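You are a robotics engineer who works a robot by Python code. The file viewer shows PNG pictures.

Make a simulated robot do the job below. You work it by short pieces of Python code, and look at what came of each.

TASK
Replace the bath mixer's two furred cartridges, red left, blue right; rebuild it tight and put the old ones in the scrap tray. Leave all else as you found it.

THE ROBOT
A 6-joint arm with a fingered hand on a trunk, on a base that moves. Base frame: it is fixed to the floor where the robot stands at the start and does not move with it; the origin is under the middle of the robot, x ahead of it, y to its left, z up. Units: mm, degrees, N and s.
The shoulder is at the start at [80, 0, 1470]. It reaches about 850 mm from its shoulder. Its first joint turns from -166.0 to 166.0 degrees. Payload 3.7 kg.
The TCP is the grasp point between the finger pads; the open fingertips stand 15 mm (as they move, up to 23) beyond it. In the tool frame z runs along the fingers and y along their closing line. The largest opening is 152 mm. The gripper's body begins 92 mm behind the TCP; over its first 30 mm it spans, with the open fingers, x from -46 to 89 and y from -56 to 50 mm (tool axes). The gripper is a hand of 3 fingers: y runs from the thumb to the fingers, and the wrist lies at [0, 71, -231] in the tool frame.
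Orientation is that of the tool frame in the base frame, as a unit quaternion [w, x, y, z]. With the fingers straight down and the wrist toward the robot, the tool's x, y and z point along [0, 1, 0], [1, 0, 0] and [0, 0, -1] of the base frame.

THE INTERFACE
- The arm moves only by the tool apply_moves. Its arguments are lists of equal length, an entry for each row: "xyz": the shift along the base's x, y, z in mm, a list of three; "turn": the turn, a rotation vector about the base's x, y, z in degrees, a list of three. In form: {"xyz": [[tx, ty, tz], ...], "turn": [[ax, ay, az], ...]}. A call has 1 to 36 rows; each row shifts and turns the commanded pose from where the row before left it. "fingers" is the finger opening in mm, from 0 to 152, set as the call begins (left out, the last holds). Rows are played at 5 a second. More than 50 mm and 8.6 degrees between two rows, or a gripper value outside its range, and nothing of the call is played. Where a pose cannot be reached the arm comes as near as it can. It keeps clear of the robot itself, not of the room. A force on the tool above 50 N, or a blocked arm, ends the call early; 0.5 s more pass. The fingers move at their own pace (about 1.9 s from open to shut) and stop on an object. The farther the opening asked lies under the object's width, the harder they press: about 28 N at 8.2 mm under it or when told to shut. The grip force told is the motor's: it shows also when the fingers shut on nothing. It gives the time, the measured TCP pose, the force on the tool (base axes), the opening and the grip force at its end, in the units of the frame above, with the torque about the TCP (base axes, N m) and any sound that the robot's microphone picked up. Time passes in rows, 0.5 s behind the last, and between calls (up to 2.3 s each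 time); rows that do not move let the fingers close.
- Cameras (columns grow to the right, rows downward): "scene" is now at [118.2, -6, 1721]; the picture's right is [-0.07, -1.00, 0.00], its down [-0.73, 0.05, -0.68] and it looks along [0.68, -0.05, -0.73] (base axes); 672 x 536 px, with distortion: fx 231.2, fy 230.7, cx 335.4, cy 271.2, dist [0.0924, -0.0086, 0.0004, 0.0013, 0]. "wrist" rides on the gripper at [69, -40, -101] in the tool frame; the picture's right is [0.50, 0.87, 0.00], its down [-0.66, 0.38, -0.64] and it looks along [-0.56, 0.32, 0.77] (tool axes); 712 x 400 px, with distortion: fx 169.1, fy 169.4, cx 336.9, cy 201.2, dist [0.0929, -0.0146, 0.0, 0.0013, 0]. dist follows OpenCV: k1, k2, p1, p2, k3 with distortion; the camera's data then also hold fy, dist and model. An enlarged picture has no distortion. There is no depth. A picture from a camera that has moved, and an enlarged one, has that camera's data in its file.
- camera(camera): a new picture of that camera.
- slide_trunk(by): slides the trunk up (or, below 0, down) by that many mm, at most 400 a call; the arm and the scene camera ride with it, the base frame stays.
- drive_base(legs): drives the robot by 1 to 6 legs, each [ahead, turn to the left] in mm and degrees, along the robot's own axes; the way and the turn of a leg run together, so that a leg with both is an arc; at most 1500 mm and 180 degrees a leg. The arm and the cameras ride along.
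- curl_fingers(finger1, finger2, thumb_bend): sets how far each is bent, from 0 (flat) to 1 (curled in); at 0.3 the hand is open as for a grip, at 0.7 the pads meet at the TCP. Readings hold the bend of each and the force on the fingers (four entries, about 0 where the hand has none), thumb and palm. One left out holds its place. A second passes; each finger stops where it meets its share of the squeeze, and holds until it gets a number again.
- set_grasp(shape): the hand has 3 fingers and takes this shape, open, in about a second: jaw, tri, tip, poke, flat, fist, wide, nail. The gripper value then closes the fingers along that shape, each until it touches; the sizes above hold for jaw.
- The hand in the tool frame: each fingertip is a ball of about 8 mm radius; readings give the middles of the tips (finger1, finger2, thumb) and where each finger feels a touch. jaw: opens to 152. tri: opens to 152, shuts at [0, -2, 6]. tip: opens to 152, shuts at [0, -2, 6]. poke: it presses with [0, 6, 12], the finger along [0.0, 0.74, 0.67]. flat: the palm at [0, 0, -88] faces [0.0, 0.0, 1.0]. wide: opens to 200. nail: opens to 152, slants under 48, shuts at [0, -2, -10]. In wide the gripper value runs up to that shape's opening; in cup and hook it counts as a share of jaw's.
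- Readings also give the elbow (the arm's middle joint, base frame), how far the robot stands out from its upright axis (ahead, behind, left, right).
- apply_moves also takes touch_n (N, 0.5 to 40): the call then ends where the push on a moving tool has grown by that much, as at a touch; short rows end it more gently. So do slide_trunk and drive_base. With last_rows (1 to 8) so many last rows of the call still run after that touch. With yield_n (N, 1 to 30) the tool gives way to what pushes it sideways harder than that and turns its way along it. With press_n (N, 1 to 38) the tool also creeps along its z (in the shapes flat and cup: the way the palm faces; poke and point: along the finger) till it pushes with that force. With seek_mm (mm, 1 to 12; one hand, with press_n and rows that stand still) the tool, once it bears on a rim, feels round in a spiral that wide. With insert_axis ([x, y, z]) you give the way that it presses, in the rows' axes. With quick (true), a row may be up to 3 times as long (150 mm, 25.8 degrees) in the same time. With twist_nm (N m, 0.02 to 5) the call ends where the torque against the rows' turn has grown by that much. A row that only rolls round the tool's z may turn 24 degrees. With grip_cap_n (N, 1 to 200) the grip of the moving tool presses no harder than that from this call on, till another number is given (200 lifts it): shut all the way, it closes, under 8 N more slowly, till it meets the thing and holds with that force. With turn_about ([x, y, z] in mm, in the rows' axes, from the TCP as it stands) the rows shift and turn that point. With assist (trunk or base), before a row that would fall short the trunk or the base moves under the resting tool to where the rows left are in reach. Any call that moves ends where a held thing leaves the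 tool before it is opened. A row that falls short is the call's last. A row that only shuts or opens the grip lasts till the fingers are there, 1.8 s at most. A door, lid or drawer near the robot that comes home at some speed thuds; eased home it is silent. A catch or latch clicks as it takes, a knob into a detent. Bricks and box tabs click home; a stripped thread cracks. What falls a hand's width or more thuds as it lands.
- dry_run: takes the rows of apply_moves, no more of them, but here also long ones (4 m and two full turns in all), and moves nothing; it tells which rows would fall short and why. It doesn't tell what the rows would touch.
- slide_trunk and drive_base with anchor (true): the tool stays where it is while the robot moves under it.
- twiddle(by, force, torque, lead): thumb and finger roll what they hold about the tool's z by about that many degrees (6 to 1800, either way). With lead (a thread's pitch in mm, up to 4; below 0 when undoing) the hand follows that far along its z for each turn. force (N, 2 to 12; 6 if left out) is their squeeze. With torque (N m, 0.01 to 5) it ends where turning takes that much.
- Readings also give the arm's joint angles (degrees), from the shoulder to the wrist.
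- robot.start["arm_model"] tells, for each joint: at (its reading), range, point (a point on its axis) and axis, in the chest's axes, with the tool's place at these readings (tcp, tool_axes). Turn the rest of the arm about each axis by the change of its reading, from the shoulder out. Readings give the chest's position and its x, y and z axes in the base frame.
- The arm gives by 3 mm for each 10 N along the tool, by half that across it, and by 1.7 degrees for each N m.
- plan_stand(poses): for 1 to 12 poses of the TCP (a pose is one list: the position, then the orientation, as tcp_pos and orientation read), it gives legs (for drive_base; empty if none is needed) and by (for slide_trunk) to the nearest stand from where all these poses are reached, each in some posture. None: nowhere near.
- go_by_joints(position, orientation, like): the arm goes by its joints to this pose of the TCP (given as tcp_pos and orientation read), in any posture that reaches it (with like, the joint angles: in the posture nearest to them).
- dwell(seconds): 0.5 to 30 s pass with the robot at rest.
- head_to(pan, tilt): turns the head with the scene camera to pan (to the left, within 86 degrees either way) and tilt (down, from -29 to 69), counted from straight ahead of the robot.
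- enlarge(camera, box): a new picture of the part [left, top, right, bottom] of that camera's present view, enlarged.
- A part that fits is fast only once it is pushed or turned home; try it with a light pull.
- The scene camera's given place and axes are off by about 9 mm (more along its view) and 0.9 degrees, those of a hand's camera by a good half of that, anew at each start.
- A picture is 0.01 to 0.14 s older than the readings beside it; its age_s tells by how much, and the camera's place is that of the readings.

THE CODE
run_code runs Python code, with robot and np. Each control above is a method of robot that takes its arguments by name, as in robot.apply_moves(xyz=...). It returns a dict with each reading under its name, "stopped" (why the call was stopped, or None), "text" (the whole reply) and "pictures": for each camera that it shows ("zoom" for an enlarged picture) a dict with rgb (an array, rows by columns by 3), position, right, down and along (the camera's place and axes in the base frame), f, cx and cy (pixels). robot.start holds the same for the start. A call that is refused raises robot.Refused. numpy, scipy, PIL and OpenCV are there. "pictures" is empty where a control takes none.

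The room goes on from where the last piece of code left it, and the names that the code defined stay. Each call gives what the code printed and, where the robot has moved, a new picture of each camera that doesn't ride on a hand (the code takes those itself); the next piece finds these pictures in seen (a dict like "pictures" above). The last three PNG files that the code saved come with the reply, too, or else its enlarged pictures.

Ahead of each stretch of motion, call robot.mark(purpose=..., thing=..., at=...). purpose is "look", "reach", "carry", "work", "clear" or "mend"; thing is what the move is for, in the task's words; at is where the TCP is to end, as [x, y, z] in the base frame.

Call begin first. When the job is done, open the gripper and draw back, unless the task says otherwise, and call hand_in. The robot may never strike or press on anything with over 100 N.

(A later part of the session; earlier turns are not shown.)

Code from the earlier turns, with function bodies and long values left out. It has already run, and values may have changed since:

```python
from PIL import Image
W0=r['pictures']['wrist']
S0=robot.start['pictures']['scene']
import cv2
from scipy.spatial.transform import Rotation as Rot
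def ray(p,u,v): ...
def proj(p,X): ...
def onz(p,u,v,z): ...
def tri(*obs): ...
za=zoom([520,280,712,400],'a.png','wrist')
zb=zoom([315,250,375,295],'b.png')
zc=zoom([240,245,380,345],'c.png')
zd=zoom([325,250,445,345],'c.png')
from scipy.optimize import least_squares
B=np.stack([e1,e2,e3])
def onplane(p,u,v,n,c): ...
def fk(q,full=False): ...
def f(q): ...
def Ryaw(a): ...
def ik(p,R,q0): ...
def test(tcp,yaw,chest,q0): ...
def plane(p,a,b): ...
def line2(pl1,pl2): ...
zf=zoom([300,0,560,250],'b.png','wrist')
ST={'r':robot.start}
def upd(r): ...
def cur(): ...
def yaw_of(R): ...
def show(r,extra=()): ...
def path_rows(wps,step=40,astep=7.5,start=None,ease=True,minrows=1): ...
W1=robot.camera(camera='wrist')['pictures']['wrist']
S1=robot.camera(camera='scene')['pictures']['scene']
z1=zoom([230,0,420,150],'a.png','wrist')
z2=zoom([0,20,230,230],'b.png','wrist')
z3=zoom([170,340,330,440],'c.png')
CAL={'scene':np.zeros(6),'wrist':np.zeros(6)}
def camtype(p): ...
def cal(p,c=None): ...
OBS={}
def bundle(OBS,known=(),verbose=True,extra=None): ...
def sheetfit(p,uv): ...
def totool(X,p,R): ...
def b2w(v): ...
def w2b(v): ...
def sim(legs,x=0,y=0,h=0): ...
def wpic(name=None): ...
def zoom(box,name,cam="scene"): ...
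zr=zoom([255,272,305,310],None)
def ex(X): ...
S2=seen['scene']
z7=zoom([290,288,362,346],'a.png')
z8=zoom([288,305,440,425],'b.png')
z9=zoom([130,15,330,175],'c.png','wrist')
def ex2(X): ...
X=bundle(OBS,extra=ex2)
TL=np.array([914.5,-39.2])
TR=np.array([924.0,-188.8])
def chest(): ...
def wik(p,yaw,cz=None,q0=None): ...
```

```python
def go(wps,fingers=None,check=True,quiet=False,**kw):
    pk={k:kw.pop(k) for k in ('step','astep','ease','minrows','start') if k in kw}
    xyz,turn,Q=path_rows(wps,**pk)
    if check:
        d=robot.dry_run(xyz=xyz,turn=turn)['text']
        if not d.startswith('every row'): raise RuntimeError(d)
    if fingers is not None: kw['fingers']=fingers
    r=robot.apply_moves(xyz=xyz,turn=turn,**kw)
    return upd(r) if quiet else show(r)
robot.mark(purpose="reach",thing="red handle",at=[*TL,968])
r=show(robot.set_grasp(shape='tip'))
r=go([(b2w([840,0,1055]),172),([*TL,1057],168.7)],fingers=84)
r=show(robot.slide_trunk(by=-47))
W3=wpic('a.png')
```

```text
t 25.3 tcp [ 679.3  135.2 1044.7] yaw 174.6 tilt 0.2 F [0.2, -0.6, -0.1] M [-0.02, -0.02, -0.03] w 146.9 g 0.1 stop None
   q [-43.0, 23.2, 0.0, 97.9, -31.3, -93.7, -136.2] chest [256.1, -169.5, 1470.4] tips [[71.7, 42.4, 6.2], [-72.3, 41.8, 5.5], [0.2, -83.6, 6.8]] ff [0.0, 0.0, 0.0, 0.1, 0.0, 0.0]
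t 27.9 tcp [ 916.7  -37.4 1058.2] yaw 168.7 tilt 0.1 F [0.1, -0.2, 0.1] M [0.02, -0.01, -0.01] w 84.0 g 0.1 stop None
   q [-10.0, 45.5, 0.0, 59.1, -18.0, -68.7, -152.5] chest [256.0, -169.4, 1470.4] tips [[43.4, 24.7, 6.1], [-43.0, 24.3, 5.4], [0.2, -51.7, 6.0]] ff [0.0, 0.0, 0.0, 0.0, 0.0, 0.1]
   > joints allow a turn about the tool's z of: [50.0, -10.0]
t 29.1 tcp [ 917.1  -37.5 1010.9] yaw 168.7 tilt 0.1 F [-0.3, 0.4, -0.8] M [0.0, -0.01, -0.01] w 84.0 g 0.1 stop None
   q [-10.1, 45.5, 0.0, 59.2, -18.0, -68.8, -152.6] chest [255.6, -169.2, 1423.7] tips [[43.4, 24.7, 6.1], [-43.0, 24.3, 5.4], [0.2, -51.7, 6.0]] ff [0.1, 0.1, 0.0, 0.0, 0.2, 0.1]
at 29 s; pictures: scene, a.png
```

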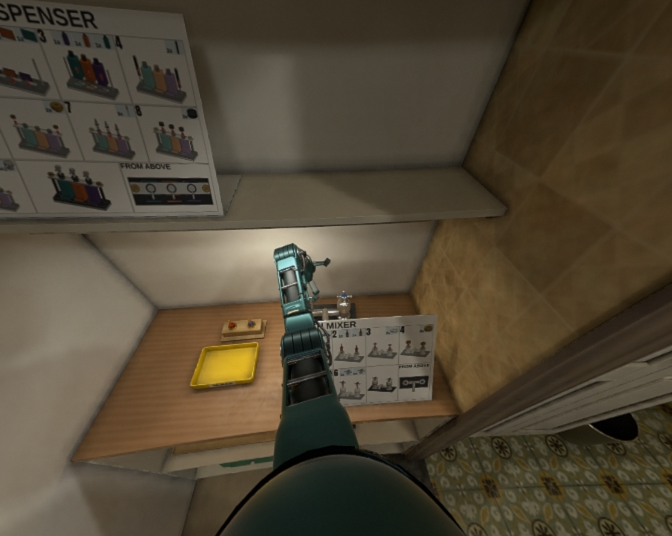

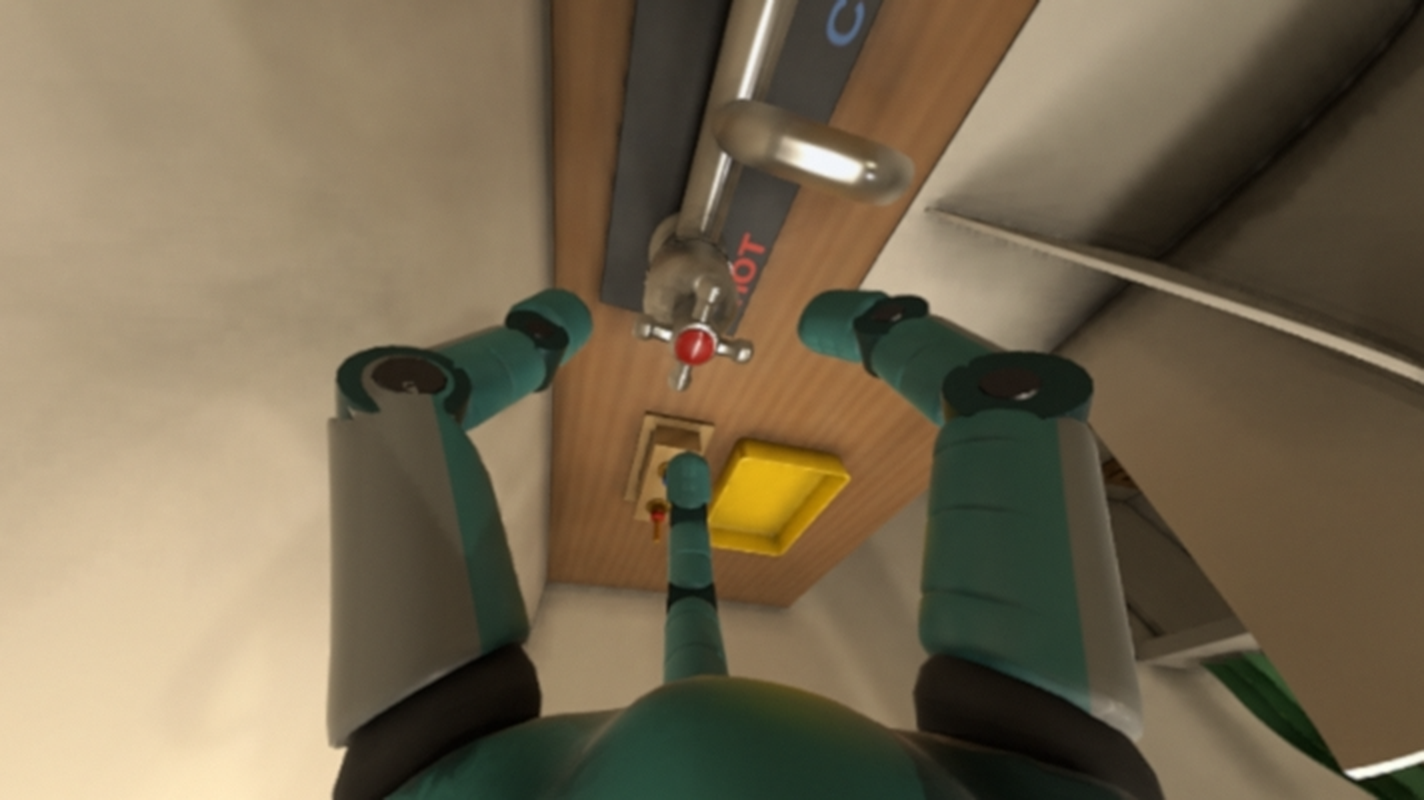

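```python
h1=zoom([290,105,410,205],'a.png','wrist')
h2=zoom([160,130,310,220],'b.png','wrist')
h3=zoom([395,130,555,220],'c.png','wrist')
P3=cur()
```

```text
at 29 s; pictures: a.png, b.png, c.png
```

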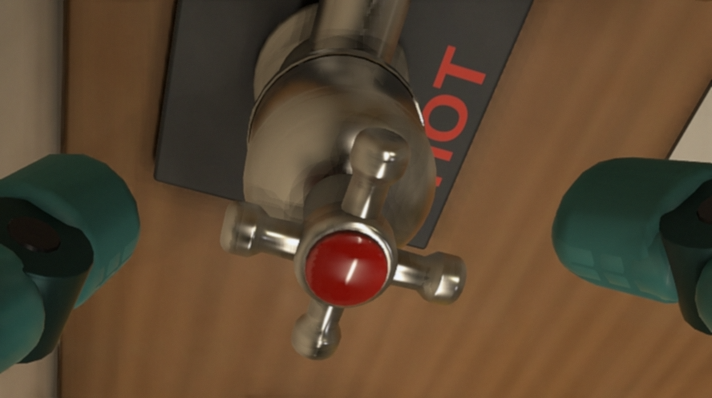

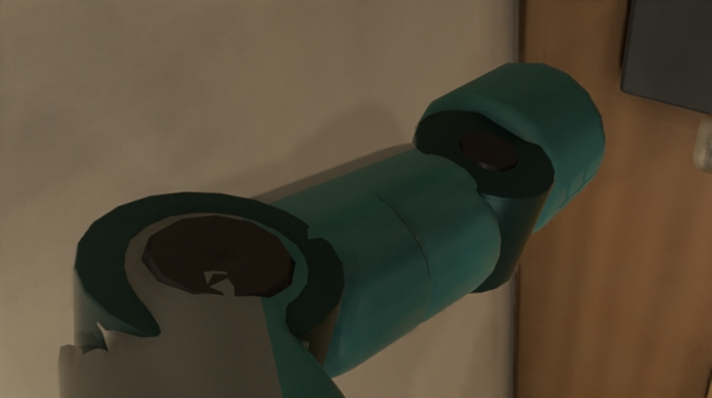

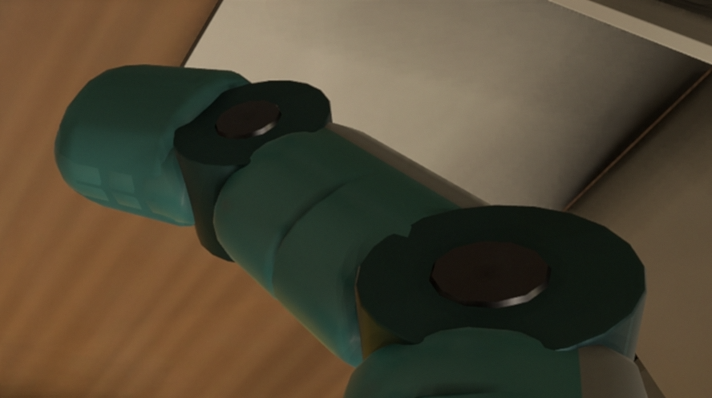

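```python
h4=zoom([295,200,435,345],'a.png','wrist')
h5=zoom([290,0,470,120],'b.png','wrist')
S3=robot.camera(camera='scene')['pictures']['scene']; S3['cam']='scene'
s3a=zoom([185,305,285,395],'c.png')
```

```text
at 29 s; pictures: a.png, b.png, c.png
```

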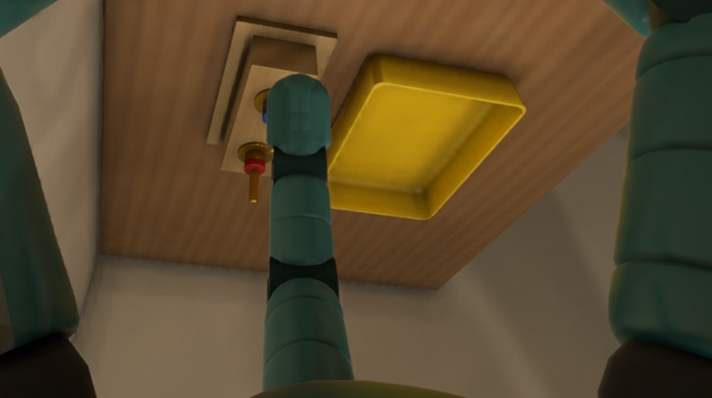

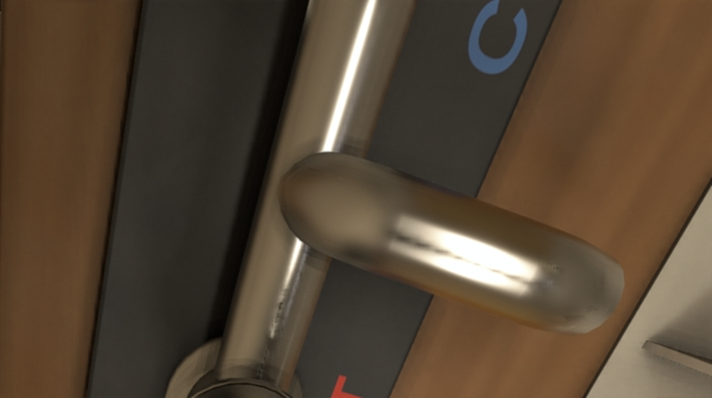

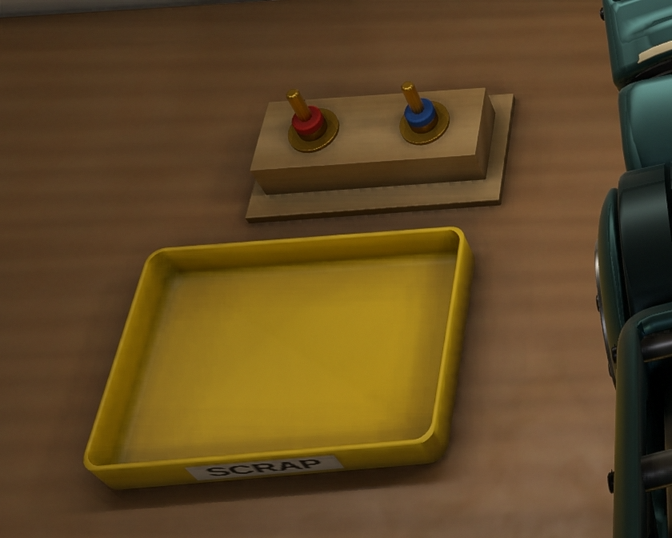

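```python
for n,o in dict(redcap=(h1,348,267),rR=(h1,380,158),rB=(h1,243,229),rF=(h1,443,278),rL=(h1,317,336),plBL=(h1,156,180),rbBR=(h4,238,17),rbFR=(h4,336,34),blkBR=(h4,251,66),redtop=(h4,253,201),benchBL=(h4,100,254),benchFL=(h4,438,290)).items(): OBS[n].append(o)
for n,o in dict(redtop=(s3a,294,95),bluetop=(s3a,408,87),blkFL=(s3a,250,170),blkFR=(s3a,475,154),blkBR=(s3a,486,88),rbFR=(s3a,500,200),rbBR=(s3a,514,94)).items(): OBS[n].append(o)
del OBS['plateFL']
def handres(c):
    q=cal(h4,c); p,R=P3; n=R@np.array([0.5,0.866,0]); out=[]
    for (u,v),dist in [((299,110),165),((299,165),160),((301,215),155),((303,275),150),((307,370),130)]:
        o,d=ray(q,u,v); out.append((o+d*dist-p)@n/0.7)
    return out
def bundle(OBS,verbose=True,extra=None):
    names=list(OBS)
    X0=np.array([tri(*[(cal(p),u,v) for p,u,v in OBS[n]])[0] for n in names])
    pics={}
    for n in names:
        for p,u,v in OBS[n]: pics[id(p)]=p
    pre={}
    for n in names:
        for k,(p,u,v) in enumerate(OBS[n]):
            q=cal(p,np.zeros(6)); o,d=ray(q,u,v); A=np.stack([q['right'],q['down'],q['along']],1)
            pre[n,k]=(o,A,A.T@d,camtype(p),p['f'])
    def res(x,detail=False):
        C={'scene':x[:6],'wrist':x[6:12]}; RR={k:Rot.from_rotvec(np.radians(c[3:])).as_matrix() for k,c in C.items()}
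        X=x[12:].reshape(-1,3); out=[]; det={}
        for n,Xi in zip(names,X):
            for k in range(len(OBS[n])):
                o,A,dc,t,f=pre[n,k]; o=o+A@C[t][:3]; d=A@RR[t]@dc; w=Xi-o; dist=np.linalg.norm(w)
                e=w-d*(d@w); sig=np.hypot(dist*np.hypot(1.2/f,0.0012),0.5)
                out+=list(e/sig); det.setdefault(n,[]).append(round(float(np.linalg.norm(e)),1))
        out+=list(x[:3]/6)+list(x[3:6]/0.6)+list(x[6:9]/3.5)+list(x[9:12]/0.35)+handres(x[6:12])
        if extra: out+=list(extra(dict(zip(names,X))))
        return det if detail else np.array(out)
    s=least_squares(res,np.r_[CAL['scene'],CAL['wrist'],X0.ravel()],loss='soft_l1',f_scale=1.5)
    CAL['scene']=s.x[:6]; CAL['wrist']=s.x[6:12]; X=dict(zip(names,s.x[12:].reshape(-1,3)))
    print('cal',np.round(s.x[:6],2).tolist(),np.round(s.x[6:12],2).tolist(),'hand',np.round(handres(s.x[6:12]),1))
    if verbose:
        det=res(s.x,True)
        for n in det: print(n, X[n], X[n]@B.T, det[n])
    return X
print(np.round(handres(CAL['wrist']),1))
X=bundle(OBS,extra=ex2)
print(np.mean([X[k] for k in ('rL','rR','rB','rF')],0))
```

```text
[4.3 3.9 4.2 4.3 3.7]
cal [-3.75, -3.99, 0.23, 0.76, 0.31, 0.04] [-6.68, -1.33, -0.12, 0.15, 0.14, -0.3] hand [ 0.5 -0.   0.3  0.3 -0.6]
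lowtray [567.6  95.2 421.7] [574.2  38.4 421.7] [0.3, 0.2, 0.6]
orange [621.7 129.7 432.8] [631.5  67.3 432.8] [1.2, 0.4, 0.8]
labTR [654.4 170.6 858.1] [668.1 104.7 858.1] [0.3, 0.2]
labBR [648.1 169.9 845.1] [661.8 104.7 845.1] [0.9, 0.6]
labTL [643.5 248.1 863.4] [664.9 182.9 863.4] [0.9, 0.6]
labBL [639.1 247.8 847.1] [660.6 183.1 847.1] [0.6, 0.4]
benchFL [477.1 539.3 830.1] [528.3 489.2 830.1] [2.5, 4.0, 3.6]
benchBL [953.9 585.9 830.1] [1007.4  488.2  830.1] [2.8, 1.9, 0.4]
notch [534.5 260.1  90. ] [557.7 205.8  90. ] [0.7, 0.7]
foot [769.2 -30.  832.9] [ 762.4 -106.3  832.9] [0.9, 0.8]
redtop [848.3 241.3 913.5] [868.1 155.9 913.5] [0.4, 0.3, 0.6, 1.4]
bluetop [855.2 171.4 913.5] [868.   85.6 913.5] [0.6, 0.3, 0.9]
blkFL [819.6 272.8 868.9] [842.6 190.1 868.9] [0.7, 0.1, 0.3]
blkFR [833.1 133.7 868.9] [842.2  50.3 868.9] [0.2, 0.2, 0.6]
blkBR [882.9 139.4 868.8] [892.4  51.  868.8] [1.0, 0.4, 1.0, 0.9]
rbFR [821.3 122.8 832.7] [829.4  40.7 832.7] [0.7, 0.7, 1.0, 0.1]
rbBR [900.1 131.  832.8] [908.7  41.  832.8] [0.8, 1.3, 1.8, 0.6]
redcap [914.4 -38.9 973.5] [ 906.1 -129.5  973.5] [1.1, 0.3, 0.2]
bluecap [ 923.8 -188.2  973.6] [ 900.5 -279.   973.6] [0.4, 0.2]
rL [912.6 -13.5 965.9] [ 906.7 -104.1  965.9] [1.0, 0.8, 0.0]
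rR [916.  -62.8 967.1] [ 905.2 -153.5  967.1] [0.8, 0.3, 0.1]
rB [938.9 -36.6 966.1] [ 930.7 -129.7  966.1] [0.2, 0.3, 0.0]
rF [889.8 -40.  966.5] [ 881.5 -128.2  966.5] [0.3, 0.5, 0.1]
bL [ 924.3 -163.4  964.3] [ 903.5 -254.4  964.3] [0.2, 0.2]
bR [ 927.2 -213.3  964.5] [ 901.4 -304.3  964.5] [0.5, 0.4]
bB [ 947.2 -186.2  967.7] [ 924.  -279.4  967.7] [0.4, 0.3]
bF [ 902.  -189.8  963.2] [ 878.7 -278.5  963.2] [0.3, 0.2]
shTL [ 728.8  -35.4 1092.8] [ 721.6 -107.6 1092.8] [0.1, 0.1]
shTR [ 769.3 -453.5 1092.8] [ 720.5 -527.6 1092.8] [0.2, 0.1]
shBL [578.1 -50.4 831.8] [ 570.2 -107.6  831.8] [0.7, 0.6]
shBR [ 619.  -467.8  831.7] [ 569.5 -526.9  831.7] [1.0, 0.8]
plBL [969.3  19.9 839.8] [966.5 -76.5 839.8] [0.8, 0.9, 0.4]
[914.3 -38.2 966.4]
at 29 s; pictures: none, as the robot has not moved
```

```python
TL=np.array([914.4,-38.4])
robot.mark(purpose="reach",thing="red handle",at=[*TL,968])
r=go([([*TL,990],168.9),([*TL,968],168.9)],step=15)
h6=zoom([270,110,430,220],'a.png','wrist')
def grip(w,cap=None,n=1,**kw):
    if cap is not None: kw['grip_cap_n']=cap
    return show(robot.apply_moves(xyz=[[0,0,0]]*n,turn=[[0,0,0]]*n,fingers=w,**kw))
r=grip(0,cap=20)
h7=zoom([270,110,430,220],'b.png','wrist')
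```

```text
t 30.5 tcp [914.2 -39.6 968. ] yaw 169.0 tilt 0.4 F [0.0, 0.7, 0.0] M [0.0, -0.02, -0.02] w 84.0 g 0.1 stop None
   q [-9.7, 44.1, 0.0, 52.8, -18.4, -61.2, -150.1] chest [255.9, -169.1, 1423.7] tips [[43.4, 24.7, 6.1], [-43.0, 24.3, 5.4], [0.2, -51.7, 6.0]] ff [0.0, 0.0, 0.1, 0.0, 0.0, 0.0]
   > joints allow a turn about the tool's z of: [40.0, -10.0]
t 32.4 tcp [914.4 -39.8 968. ] yaw 169.0 tilt 0.4 F [-0.6, -0.5, 0.1] M [0.01, -0.02, -0.03] w 32.7 g 0.1 stop None
   q [-9.7, 44.0, 0.0, 52.9, -18.5, -61.2, -150.1] chest [256.1, -169.3, 1423.7] tips [[18.5, 11.2, 6.8], [-30.5, 18.4, 6.3], [0.0, -24.0, 6.9]] ff [0.3, 0.6, 0.0, 0.1, 0.3, 0.0]
   > mean force: [-0.03, 0.02, 0.01]
   > touch: [[14.8, 16.8, 2.0], [-25.8, 13.9, 2.9], [-7.3, -23.4, -0.7]]
   > joints allow a turn about the tool's z of: [40.0, -10.0]
at 32 s; pictures: scene, a.png, b.png
```

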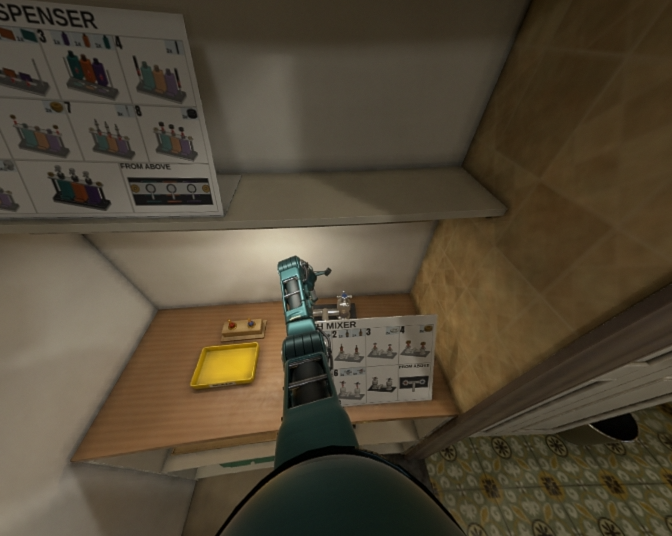

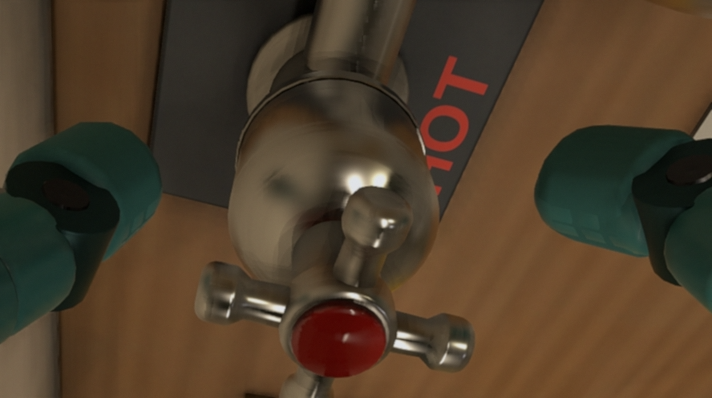

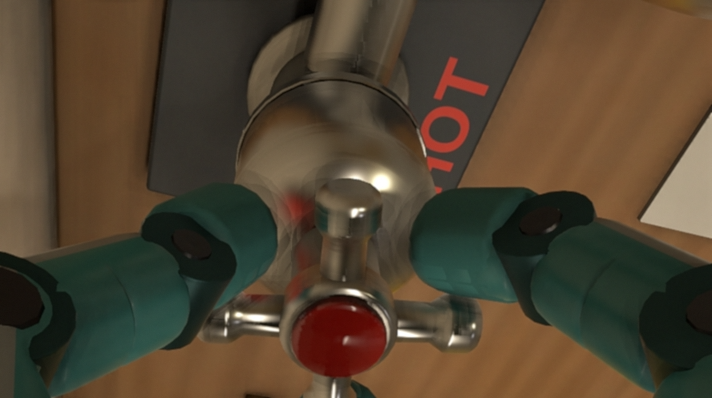

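```python
robot.mark(purpose="work",thing="red handle (pull it off)",at=[*TL,1010])
r=grip(0,n=3)
print(r['text'])
h7=zoom([270,110,430,220],'b.png','wrist')
```

```text
t 33.5 tcp [915.3 -42.7 966.1] yaw 168.8 tilt 0.1 F [-0.5, -7.0, 0.2] M [-0.02, -0.03, 0.01] w 24.9 g 20.1 stop None
   q [-9.7, 44.1, 0.0, 52.4, -18.8, -60.9, -150.1] chest [257.2, -170.5, 1422.1] tips [[7.5, 3.0, 1.8], [-17.7, 9.7, 3.2], [0.2, -14.1, 3.6]] ff [11.1, 12.1, 0.0, 0.1, 18.8, 0.0]
   > mean force: [-0.55, -3.42, 0.01]
   > touch: [[2.4, 3.7, 1.6], [-17.0, 7.9, 1.6], [-3.0, -11.6, 0.8]]
   > joints allow a turn about the tool's z of: [40.0, -10.0]
t: 33.5
tcp_pos: [915.3, -42.7, 966.1]
orientation: [-0.001, -0.635, 0.773, 0.0]
wrist_force: [-0.5, -7.0, 0.2]
mean force: [-0.55, -3.42, 0.01]
moment: [-0.02, -0.03, 0.01]
gripper_width: 24.9
grip_force: 20.1
shape: tip
bend: [0.71, 0.65, 0.65]
finger forces: [11.1, 12.1, 0.0, 0.1, 18.8, 0.0]
fingertips: [[7.5, 3.0, 1.8], [-17.7, 9.7, 3.2], [0.2, -14.1, 3.6]]
touch: [[2.4, 3.7, 1.6], [-17.0, 7.9, 1.6], [-3.0, -11.6, 0.8]]
joint angles: [-9.7, 44.1, 0.0, 52.4, -18.8, -60.9, -150.1]
elbow: [592.2, -96.0, 1202.8]
joints allow a turn about the tool's z of: [40.0, -10.0]
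trunk travel left (down, up): [-783.0, 57.0]
robot x, y, heading: [254.5, -171.4, 5.0]
stands out: [731.0, 268.0, 304.0, 304.0]
chest position: [257.2, -170.5, 1422.1]
chest axes: [[0.996, 0.0897, -0.0002], [-0.0897, 0.996, 0.0011], [0.0003, -0.0011, 1.0]]
head pan, tilt: [-3.9, 46.9]
at 33 s; pictures: scene, b.png
```

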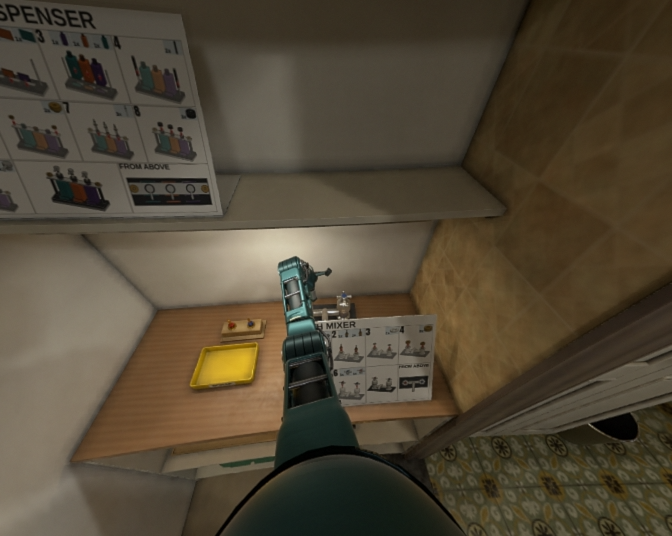

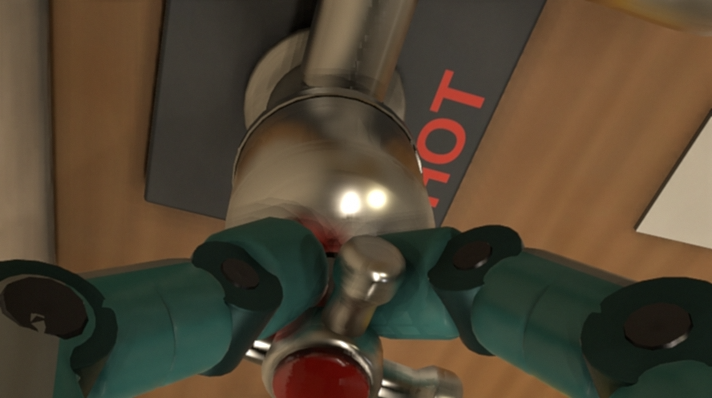

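```python
W4=wpic('a.png')
h8=zoom([270,150,430,270],'b.png','wrist')
h9=zoom([300,175,390,245],'c.png','wrist')
```

```text
at 33 s; pictures: a.png, b.png, c.png
```

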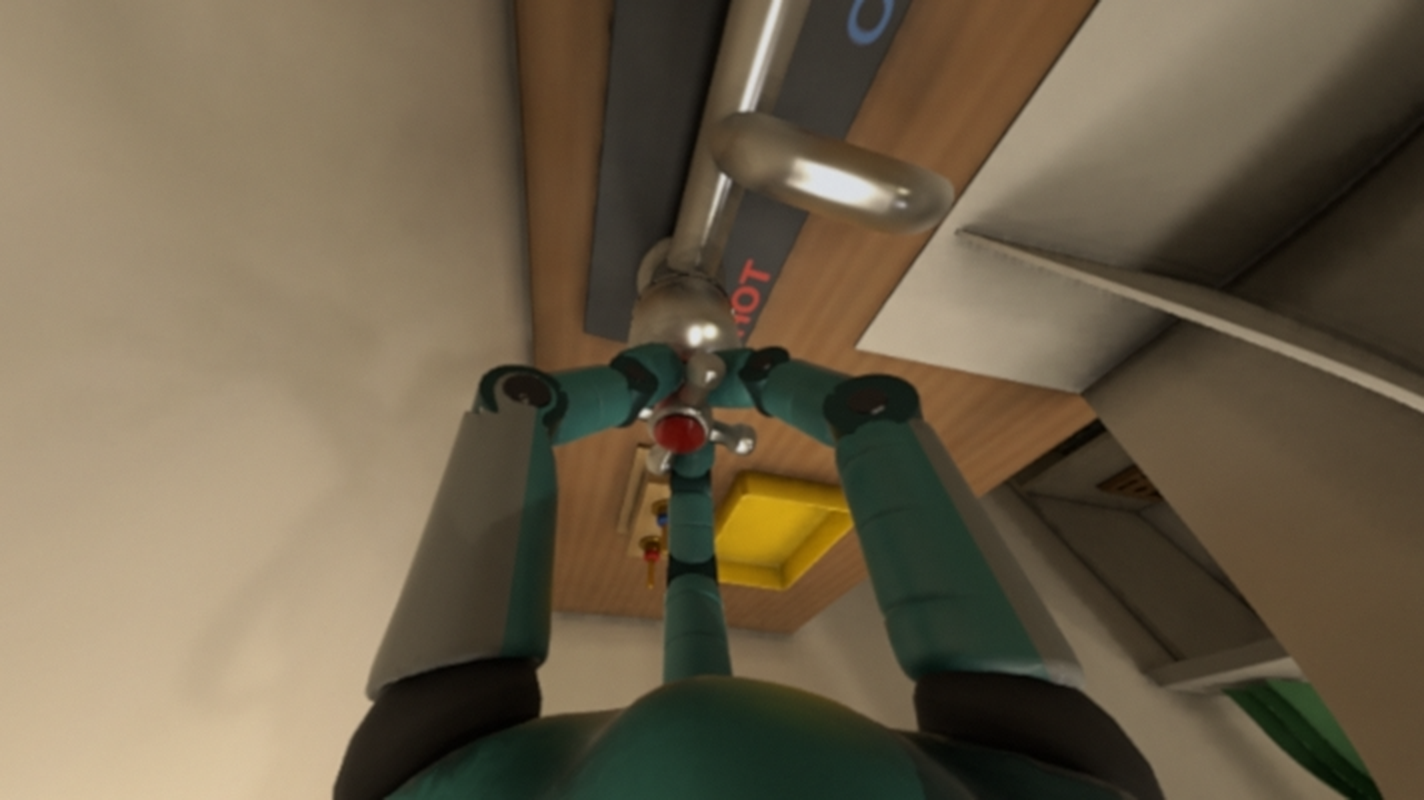

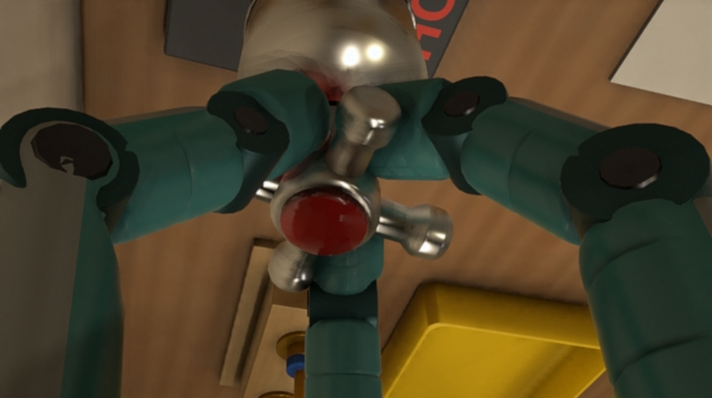

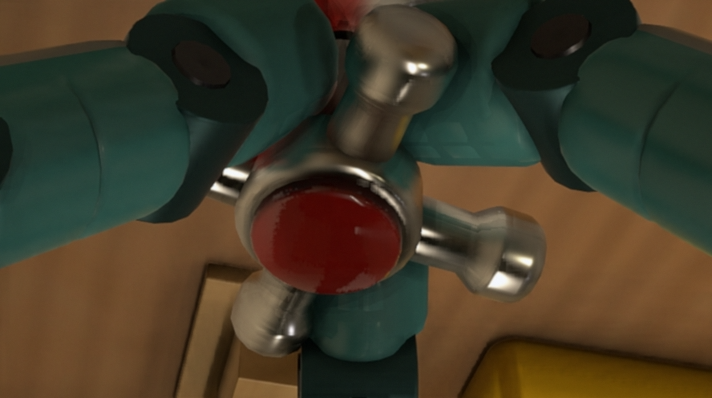

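```python
def fit_handle(p,cap,balls,x0):
    # balls: dict angle->(u,v)
    c=cal(p)
    def f(q):
        R=Rot.from_rotvec(np.radians([q[4],q[5],0])).as_matrix()
        P=[q[:3]+R@[0,0,7.1]]+[q[:3]+R@[24.7*np.cos(np.radians(q[3]+a)),24.7*np.sin(np.radians(q[3]+a)),0] for a in balls]
        return np.r_[(proj(c,P)-np.array([cap]+list(balls.values()))).ravel()/2,q[4:6]/5]
    s=least_squares(f,np.r_[x0,0,0]); return s.x,s.fun.round(1)
print(fit_handle(h1,(348,267),{270:(380,158),0:(243,229),180:(443,278),90:(317,336)},[*TL,966,4]))
print(fit_handle(h6,(339,341),{270:(377,220),0:(222,292),180:(448,343)},[*TL,966,4]))
print(fit_handle(h9,(327,240),{270:(403,55),180:(508,254),90:(271,313)},[*TL,966,4]))
def circ3(P):
    P=np.array(P,float)[:,:2]; A=2*(P[1:]-P[0]); b=(P[1:]**2).sum(1)-(P[0]**2).sum(); c=np.linalg.solve(A,b); return c,np.linalg.norm(P[0]-c)
def held_axis():
    p,R=cur(); c,rad=circ3(ST['r']['fingertips']); return p+R@np.r_[c,np.mean(np.array(ST['r']['fingertips'])[:,2])],c,rad
print(held_axis())
print(proj(cal(h7),X['plBL']),proj(cal(h6),X['plBL']))
```

```text
(array([913.9, -37.6, 964.8,   3.7,   0.4,   0.1]), array([-0.4,  1.1,  0.1, -0.9,  0.7,  0. , -0.4, -0. ,  0.1, -0.2,  0.1,  0. ]))
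(array([914.8, -36. , 965.3,   4. ,  -0.9,   0.9]), array([-0.1, -0. ,  0.1, -0.1,  0.1,  0.1, -0. , -0. , -0.2,  0.2]))
(array([917.6, -38.6, 975.8,   0.3,  -3.2,   3.7]), array([-0.6,  0.7,  0.5, -0.5, -0.7, -0.2,  0.7,  0. , -0.6,  0.7]))
(array([917.5, -36. , 963.2]), array([-7. , -0.9]), np.float64(15.044906172024106))
[[148. 201.]] [[151.1 185.9]]
at 33 s; pictures: none, as the robot has not moved
```

```python
def rows(xyz,**kw):
    xyz=[list(map(float,v)) for v in xyz]
    q=kw.pop('quiet',False)
    turn=kw.pop('turn',[[0,0,0]]*len(xyz))
    r=robot.apply_moves(xyz=xyz,turn=turn,**kw)
    return upd(r) if q else show(r)
r=rows([[0,0,4],[0,0,6],[0,0,8],[0,0,10],[0,0,10],[0,0,6]])
W5=wpic('a.png')
h10=zoom([280,140,410,250],'b.png','wrist')
print(held_axis())
```

```text
t 35.2 tcp [ 914.1  -39.5 1011.2] yaw 168.9 tilt 0.5 F [-0.4, -0.5, -1.4] M [-0.01, -0.02, 0.01] w 23.5 g 20.0 stop None
   q [-9.8, 44.6, 0.0, 61.3, -17.3, -69.7, -153.0] chest [256.4, -169.8, 1422.2] tips [[7.1, 4.6, 2.0], [-19.2, 10.9, 2.8], [0.2, -11.7, 2.6]] ff [12.2, 13.6, 0.1, 0.1, 14.8, 0.0]
   > touch: [[3.4, 1.8, 0.6], [-15.9, 7.8, 2.0], [-2.7, -6.5, 2.7]]
   > joints allow a turn about the tool's z of: [50.0, -10.0]
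(array([ 914.4,  -31.8, 1008.8]), array([-7.6,  1.2]), np.float64(15.098149970555308))
at 35 s; pictures: scene, a.png, b.png
```

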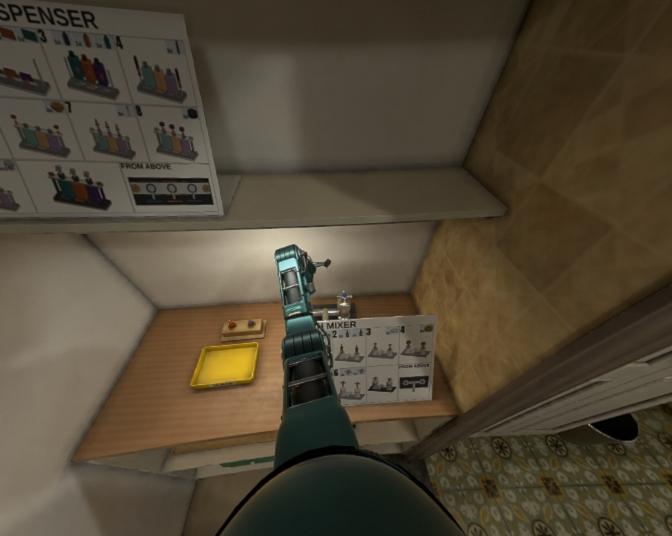

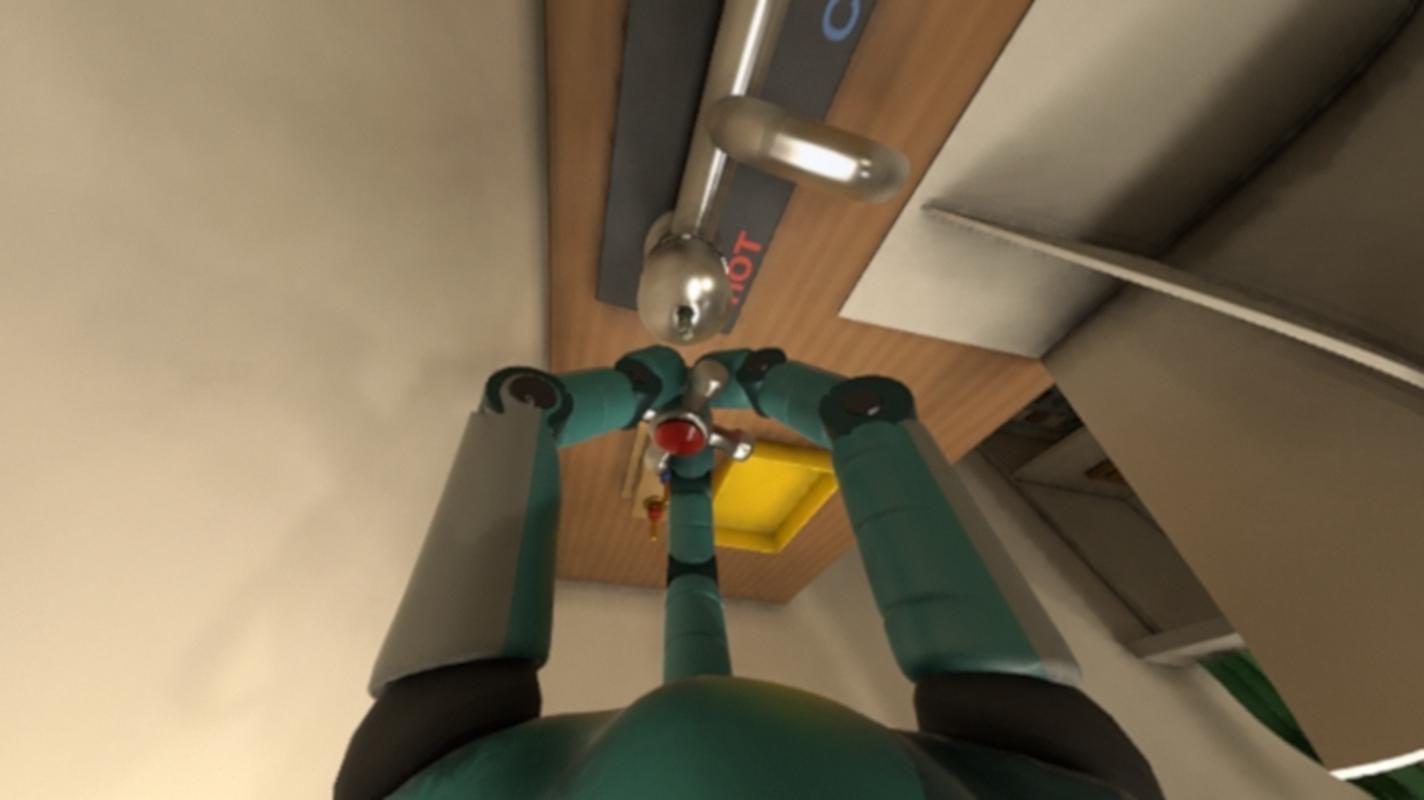

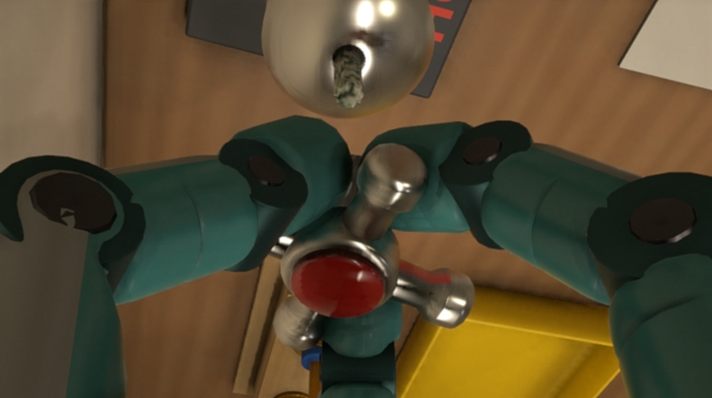

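```python
h11=zoom([305,170,395,245],'a.png','wrist')
h12=zoom([300,100,385,180],'b.png','wrist')
print(fit_handle(h10,(338,283),{270:(392,176),180:(448,297),90:(297,321)},[*TL,1020,4]))
```

```text
(array([ 915.6,  -31.9, 1018.1,   -3.1,   -5.6,    4.6]), array([-0.8,  0.7,  0.7, -0.5, -0.8, -0.4,  0.8,  0.2, -1.1,  0.9]))
at 35 s; pictures: a.png, b.png
```

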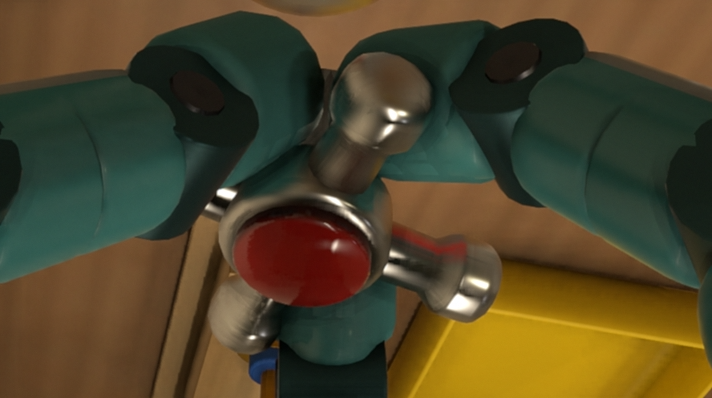

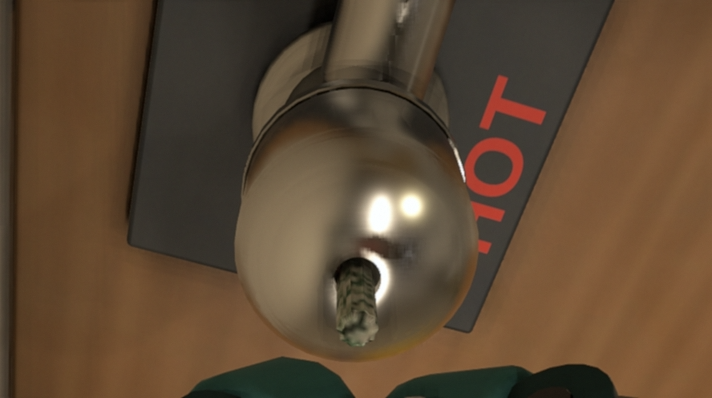

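```python
def cap_pts(p,col='red',box=None):
    im=p['rgb'].astype(float); r,g,b=im[...,0],im[...,1],im[...,2]
    m=((r>2.0*g)&(r>2.0*b)&(r>45)) if col=='red' else ((b>1.5*r)&(b>1.2*g)&(b>40))
    m=m.astype(np.uint8)
    m=cv2.morphologyEx(m,cv2.MORPH_OPEN,np.ones((5,5),np.uint8))
    n,lab,st,ce=cv2.connectedComponentsWithStats(m)
    if box is None: k=1+np.argmax(st[1:,4])
    else: k=1+np.argmin(np.linalg.norm(ce[1:]-box,axis=1)+1e4*(st[1:,4]<200))
    c=cv2.findContours((lab==k).astype(np.uint8),cv2.RETR_EXTERNAL,cv2.CHAIN_APPROX_NONE)[0][0]
    return cv2.fitEllipse(cv2.convexHull(c)), c[:,0,:]
for p,c in ((h1,(348,267)),(h6,(339,341)),(h11,(302,256))): print(cap_pts(p,box=np.array(c))[0], p['f'])
def fit_handle2(p,ell,balls,x0,geo=None,upright=False):
    c=cal(p); (cx,cy),(a,b),ang=ell; t=np.radians(np.arange(0,360,30)); an=np.radians(ang)
    E=np.stack([cx+a/2*np.cos(t)*np.cos(an)-b/2*np.sin(t)*np.sin(an),cy+a/2*np.cos(t)*np.sin(an)+b/2*np.sin(t)*np.cos(an)],1)
    def f(q):
        hc,rc=geo if geo is not None else q[6:8]
        R=Rot.from_rotvec(np.radians([q[4],q[5],0])).as_matrix(); n=R[:,2]; C=q[:3]+n*hc
        P=[q[:3]+R@[24.7*np.cos(np.radians(q[3]+a)),24.7*np.sin(np.radians(q[3]+a)),0] for a in balls]
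        e=[np.linalg.norm(onplane(c,u,v,n,n@C)-C)-rc for u,v in E]
        return np.r_[(proj(c,P)-np.array(list(balls.values()))).ravel()/3,np.array(e)/0.35,q[4:6]/(0.1 if upright else 30)]
    s=least_squares(f,np.r_[x0,0,0,6.5,8]); return s.x.round(1),s.fun.round(1)
print(fit_handle2(h1,cap_pts(h1,box=np.array([348,267]))[0],{270:(380,158),0:(243,229),180:(443,278),90:(317,336)},[*TL,966,4],upright=True))
print(fit_handle2(h6,cap_pts(h6,box=np.array([339,341]))[0],{270:(377,220),0:(222,292),180:(448,343)},[*TL,966,4],upright=True))
print(fit_handle2(h11,cap_pts(h11,box=np.array([302,256]))[0],{270:(381,104),180:(465,280),90:(246,315)},[*TL,1020,4],geo=(6.8,7.9)))
c=cal(h12)
def on_axis(p,u,v,xy):
    o,d=ray(p,u,v); t=(np.array(xy)-o[:2])@d[:2]/(d[:2]@d[:2]); return o+t*d
print('stem top',on_axis(c,357,328,[914.5,-37]),'hole',on_axis(c,357,277,[914.5,-37]))
```

```text
((345.749267578125, 268.1634826660156), (74.48211669921875, 81.87895965576172), 84.10704803466797) 691.6
((338.44866943359375, 340.73638916015625), (72.28974151611328, 93.39987182617188), 88.39369201660156) 625.4
((302.7906494140625, 260.56268310546875), (89.84786224365234, 135.00669860839844), 96.05267333984375) 903.4
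(array([914.3, -37.7, 965.5,   3.7,   0. ,   0. ,   6.8,   9.6]), array([-0.3, -0.4, -0.1,  0.2, -0.5,  0.2, -0.4,  0.1,  0.6,  0.3, -0.4, -0.5, -0.1,  0.5,  0.6,  0.2, -0.5, -0.8, -0.3,  0.4,  0. ,  0.1]))
(array([915. , -36. , 965.5,   3.4,   0. ,   0. ,   7.5,   9.5]), array([ 0.1, -0.2, -0.3,  0.3, -0.5, -0. ,  0.5,  0.1, -0.3, -0.4, -0. ,  0.4,  0.5,  0.1, -0.4, -0.5, -0.2,  0.3,  0. ,  0.1]))
(array([ 917.3,  -36.4, 1023.9,   -2.6,   -4.1,    4.5,    6.5,    8. ]), array([ 2.3, -4.4,  2.1,  0.8, -1.1,  3.6,  1.7,  1.6,  1.4,  1.3,  1.4,  1.7,  2.2,  2.5,  2.5,  2.3,  2. ,  1.8, -0.1,  0.1]))
stem top [914.2 -37.1 958. ] hole [913.7 -37.4 935.7]
at 35 s; pictures: none, as the robot has not moved
```

```python
GEO=(7.1,9.55)
hx=fit_handle2(h11,cap_pts(h11,box=np.array([302,256]))[0],{270:(381,104),180:(465,280),90:(246,315)},[*TL,1020,4],geo=GEO); print(hx)
print(fit_handle2(h10,cap_pts(h10,box=np.array([338,283]))[0],{270:(392,176),180:(448,297),90:(297,321)},[*TL,1020,4],geo=GEO))
# neck of the handle in the upright view h6
c=cal(h6)
for uv in [(297,237),(293,262),(325,221)]:
    o,d=ray(c,*uv); t=(np.array([915,-36])-o[:2])@d[:2]/(d[:2]@d[:2]); Pq=o+t*d; print(Pq,np.linalg.norm(Pq[:2]-[915,-36]))
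for rr in (8,9,10):
    o,d=ray(c,328,221); dh=np.linalg.norm(d[:2]); t=(np.linalg.norm(np.array([915,-36])-o[:2])-rr)/dh; print(rr,o+t*d)
Image.fromarray(h6['rgb'][170:400,230:460]).resize((920,920),Image.LANCZOS).save('a.png')
```

```text
(array([ 914.6,  -30. , 1016.9,   -2.5,   -5.6,    4.4,    6.5,    8. ]), array([ 0.3,  0.7, -1.4, -0.7,  1. ,  0.4,  0.2,  0.2, -0.4, -0.9, -0.8, -0.4,  0.1,  0.1, -0.4, -0.8, -0.8, -0.3, -0.2,  0.1]))
(array([ 914.6,  -29.5, 1016.3,   -2.8,   -5.5,    3.6,    6.5,    8. ]), array([ 0.1,  1.6, -1. , -0.1,  1.2,  0.8,  0.4, -0. , -0.7, -0.9, -0.6, -0.1,  0. , -0.2, -0.7, -0.8, -0.4,  0.2, -0.2,  0.1]))
[923.7 -33.4 934.3] 9.091721277508244
[924.4 -33.3 945.4] 9.808961486188807
[916.9 -35.3 925.7] 2.035233737421036
8 [919.2 -42.9 939.3]
9 [919.5 -43.9 941. ]
10 [919.9 -44.8 942.7]
at 35 s; pictures: a.png
```

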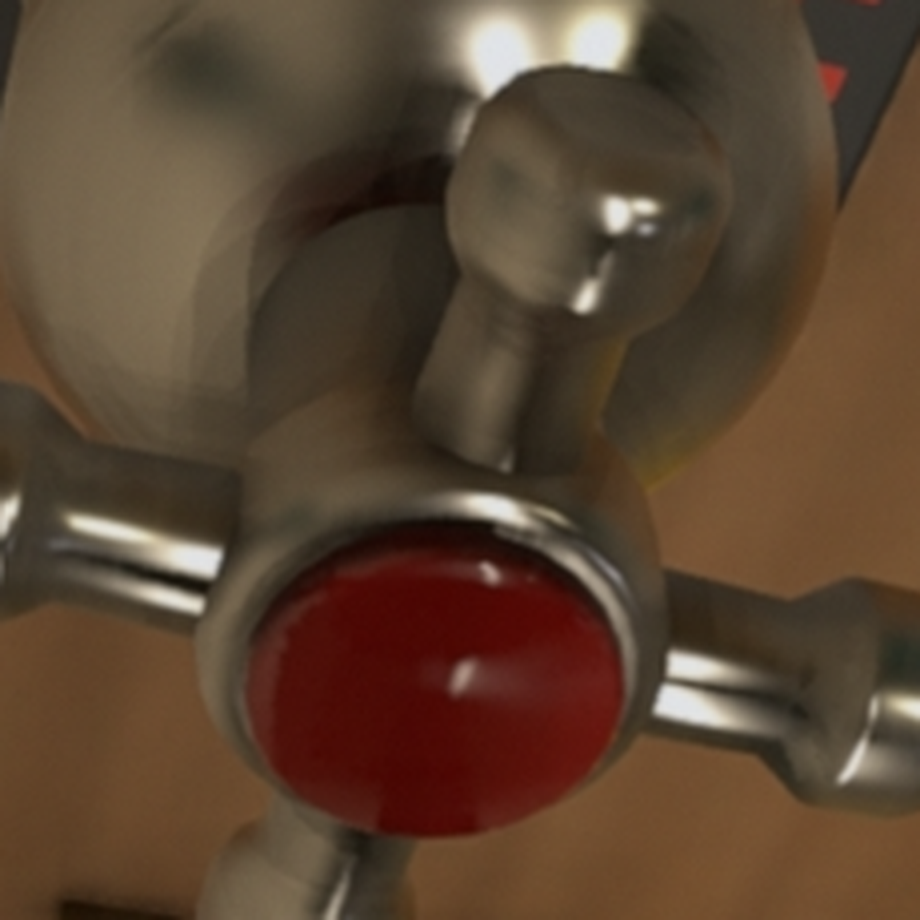

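```python
PH=b2w([820,-20,0])[:2]
def clear_path(wps,**pk):
    xyz,turn,Q=path_rows(wps,**pk); q=ST['r']['joint angles']; out=[]
    for row in Q:
        q,e,c1,c2=wik(row[:3],row[3],q0=q); out.append((e,c1,c2))
    out=np.array(out); print('max ik err',out[:,0].max(),'min clearance',out[:,1].min(),out[:,2].min(),'q end',q)
wps=[([*(0.35*TL+0.65*PH),1005],169),([*PH,950],169),([*PH,858],169)]
clear_path(wps)
robot.mark(purpose="carry",thing="red handle (park it on the bench)",at=[*PH,847])
r=go(wps)
r=rows([[0,0,-3]]*7,touch_n=2.5)
h13=zoom([280,140,410,250],'a.png','wrist')
```

```text
max ik err 0.0 min clearance 86.0 113.0 q end [ -24.8   34.5    0.    47.4  -31.4  -53.9 -126.6]
t 37.5 tcp [818.5  62.5 856.7] yaw 168.9 tilt 0.3 F [0.9, 0.4, -0.9] M [-0.03, 0.0, 0.0] w 22.3 g 20.3 stop None
   q [-24.8, 35.1, 0.0, 45.8, -31.7, -53.3, -125.9] chest [256.4, -169.9, 1422.2] tips [[3.6, 2.2, 1.1], [-20.7, 11.9, 5.1], [-0.4, -7.6, 1.1]] ff [7.2, 19.1, 0.0, 0.0, 14.2, 0.0]
   > touch: [[-1.2, 2.5, 3.6], [-19.6, 10.6, 2.3], [-4.3, -5.5, 0.0]]
   > joints allow a turn about the tool's z of: [20.0, -30.0]
t 39.0 tcp [818.7  61.7 847.1] yaw 168.9 tilt 0.3 F [0.5, 0.1, -0.1] M [-0.02, -0.01, 0.0] w 22.5 g 20.0 stop stopped in row 5: the force on the tool changed by as much as was asked; the commanded pose now lies on the row's line, as far along as the tool got
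   q [-24.8, 35.9, 0.0, 42.2, -32.9, -50.9, -123.9] chest [256.7, -169.7, 1422.2] tips [[4.3, 2.1, 0.7], [-20.7, 11.9, 5.1], [-0.4, -7.6, 1.1]] ff [5.5, 20.8, 0.0, 0.1, 15.4, 0.0]
   > touch: [[-1.1, 2.2, 3.0], [-19.2, 8.9, 1.7], [-3.6, -5.1, 0.2]]
   > joints allow a turn about the tool's z of: [20.0, -30.0]
   > stopped in row 5: the force on the tool changed by as much as was asked; the commanded pose now lies on the row's line, as far along as the tool got
at 39 s; pictures: scene, a.png
```

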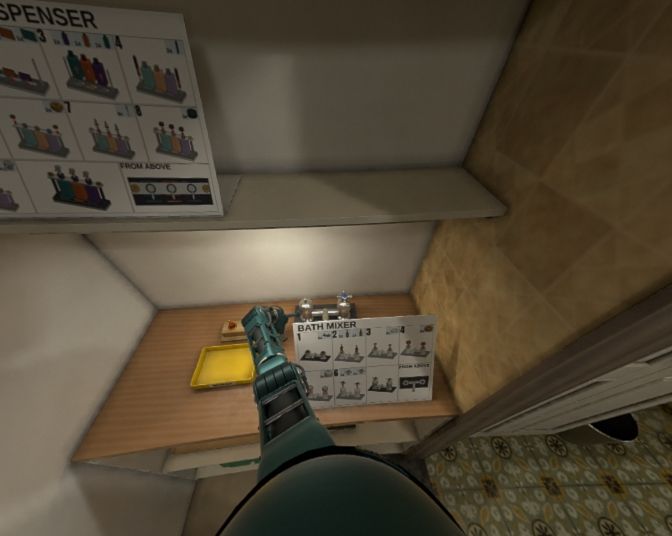

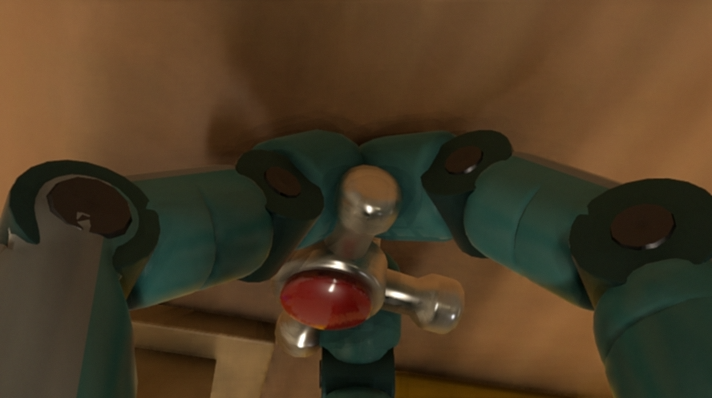

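```python
h14=zoom([300,175,390,245],'a.png','wrist')
print(cap_pts(h13,box=np.array([325,298]))[0])
print(fit_handle2(h13,cap_pts(h13,box=np.array([325,298]))[0],{270:(369,199),180:(440,303),90:(299,335)},[*PH,852,4],geo=GEO))
s4=zoom([250,300,320,356],'b.png')
```

```text
((325.6501770019531, 300.4017333984375), (55.308738708496094, 93.01110076904297), 98.18193817138672)
(array([820.5,  77.2, 854.5,   2.2,  -8.3,   3.9,   6.5,   8. ]), array([-0.3, -0.5, -0.9,  0.5,  0.3, -0.5,  0.1, -0. , -0.1, -0.1,  0. ,  0.1,  0.1, -0.1, -0.2, -0.3, -0.2, -0. , -0.3,  0.1]))
at 39 s; pictures: a.png, b.png
```

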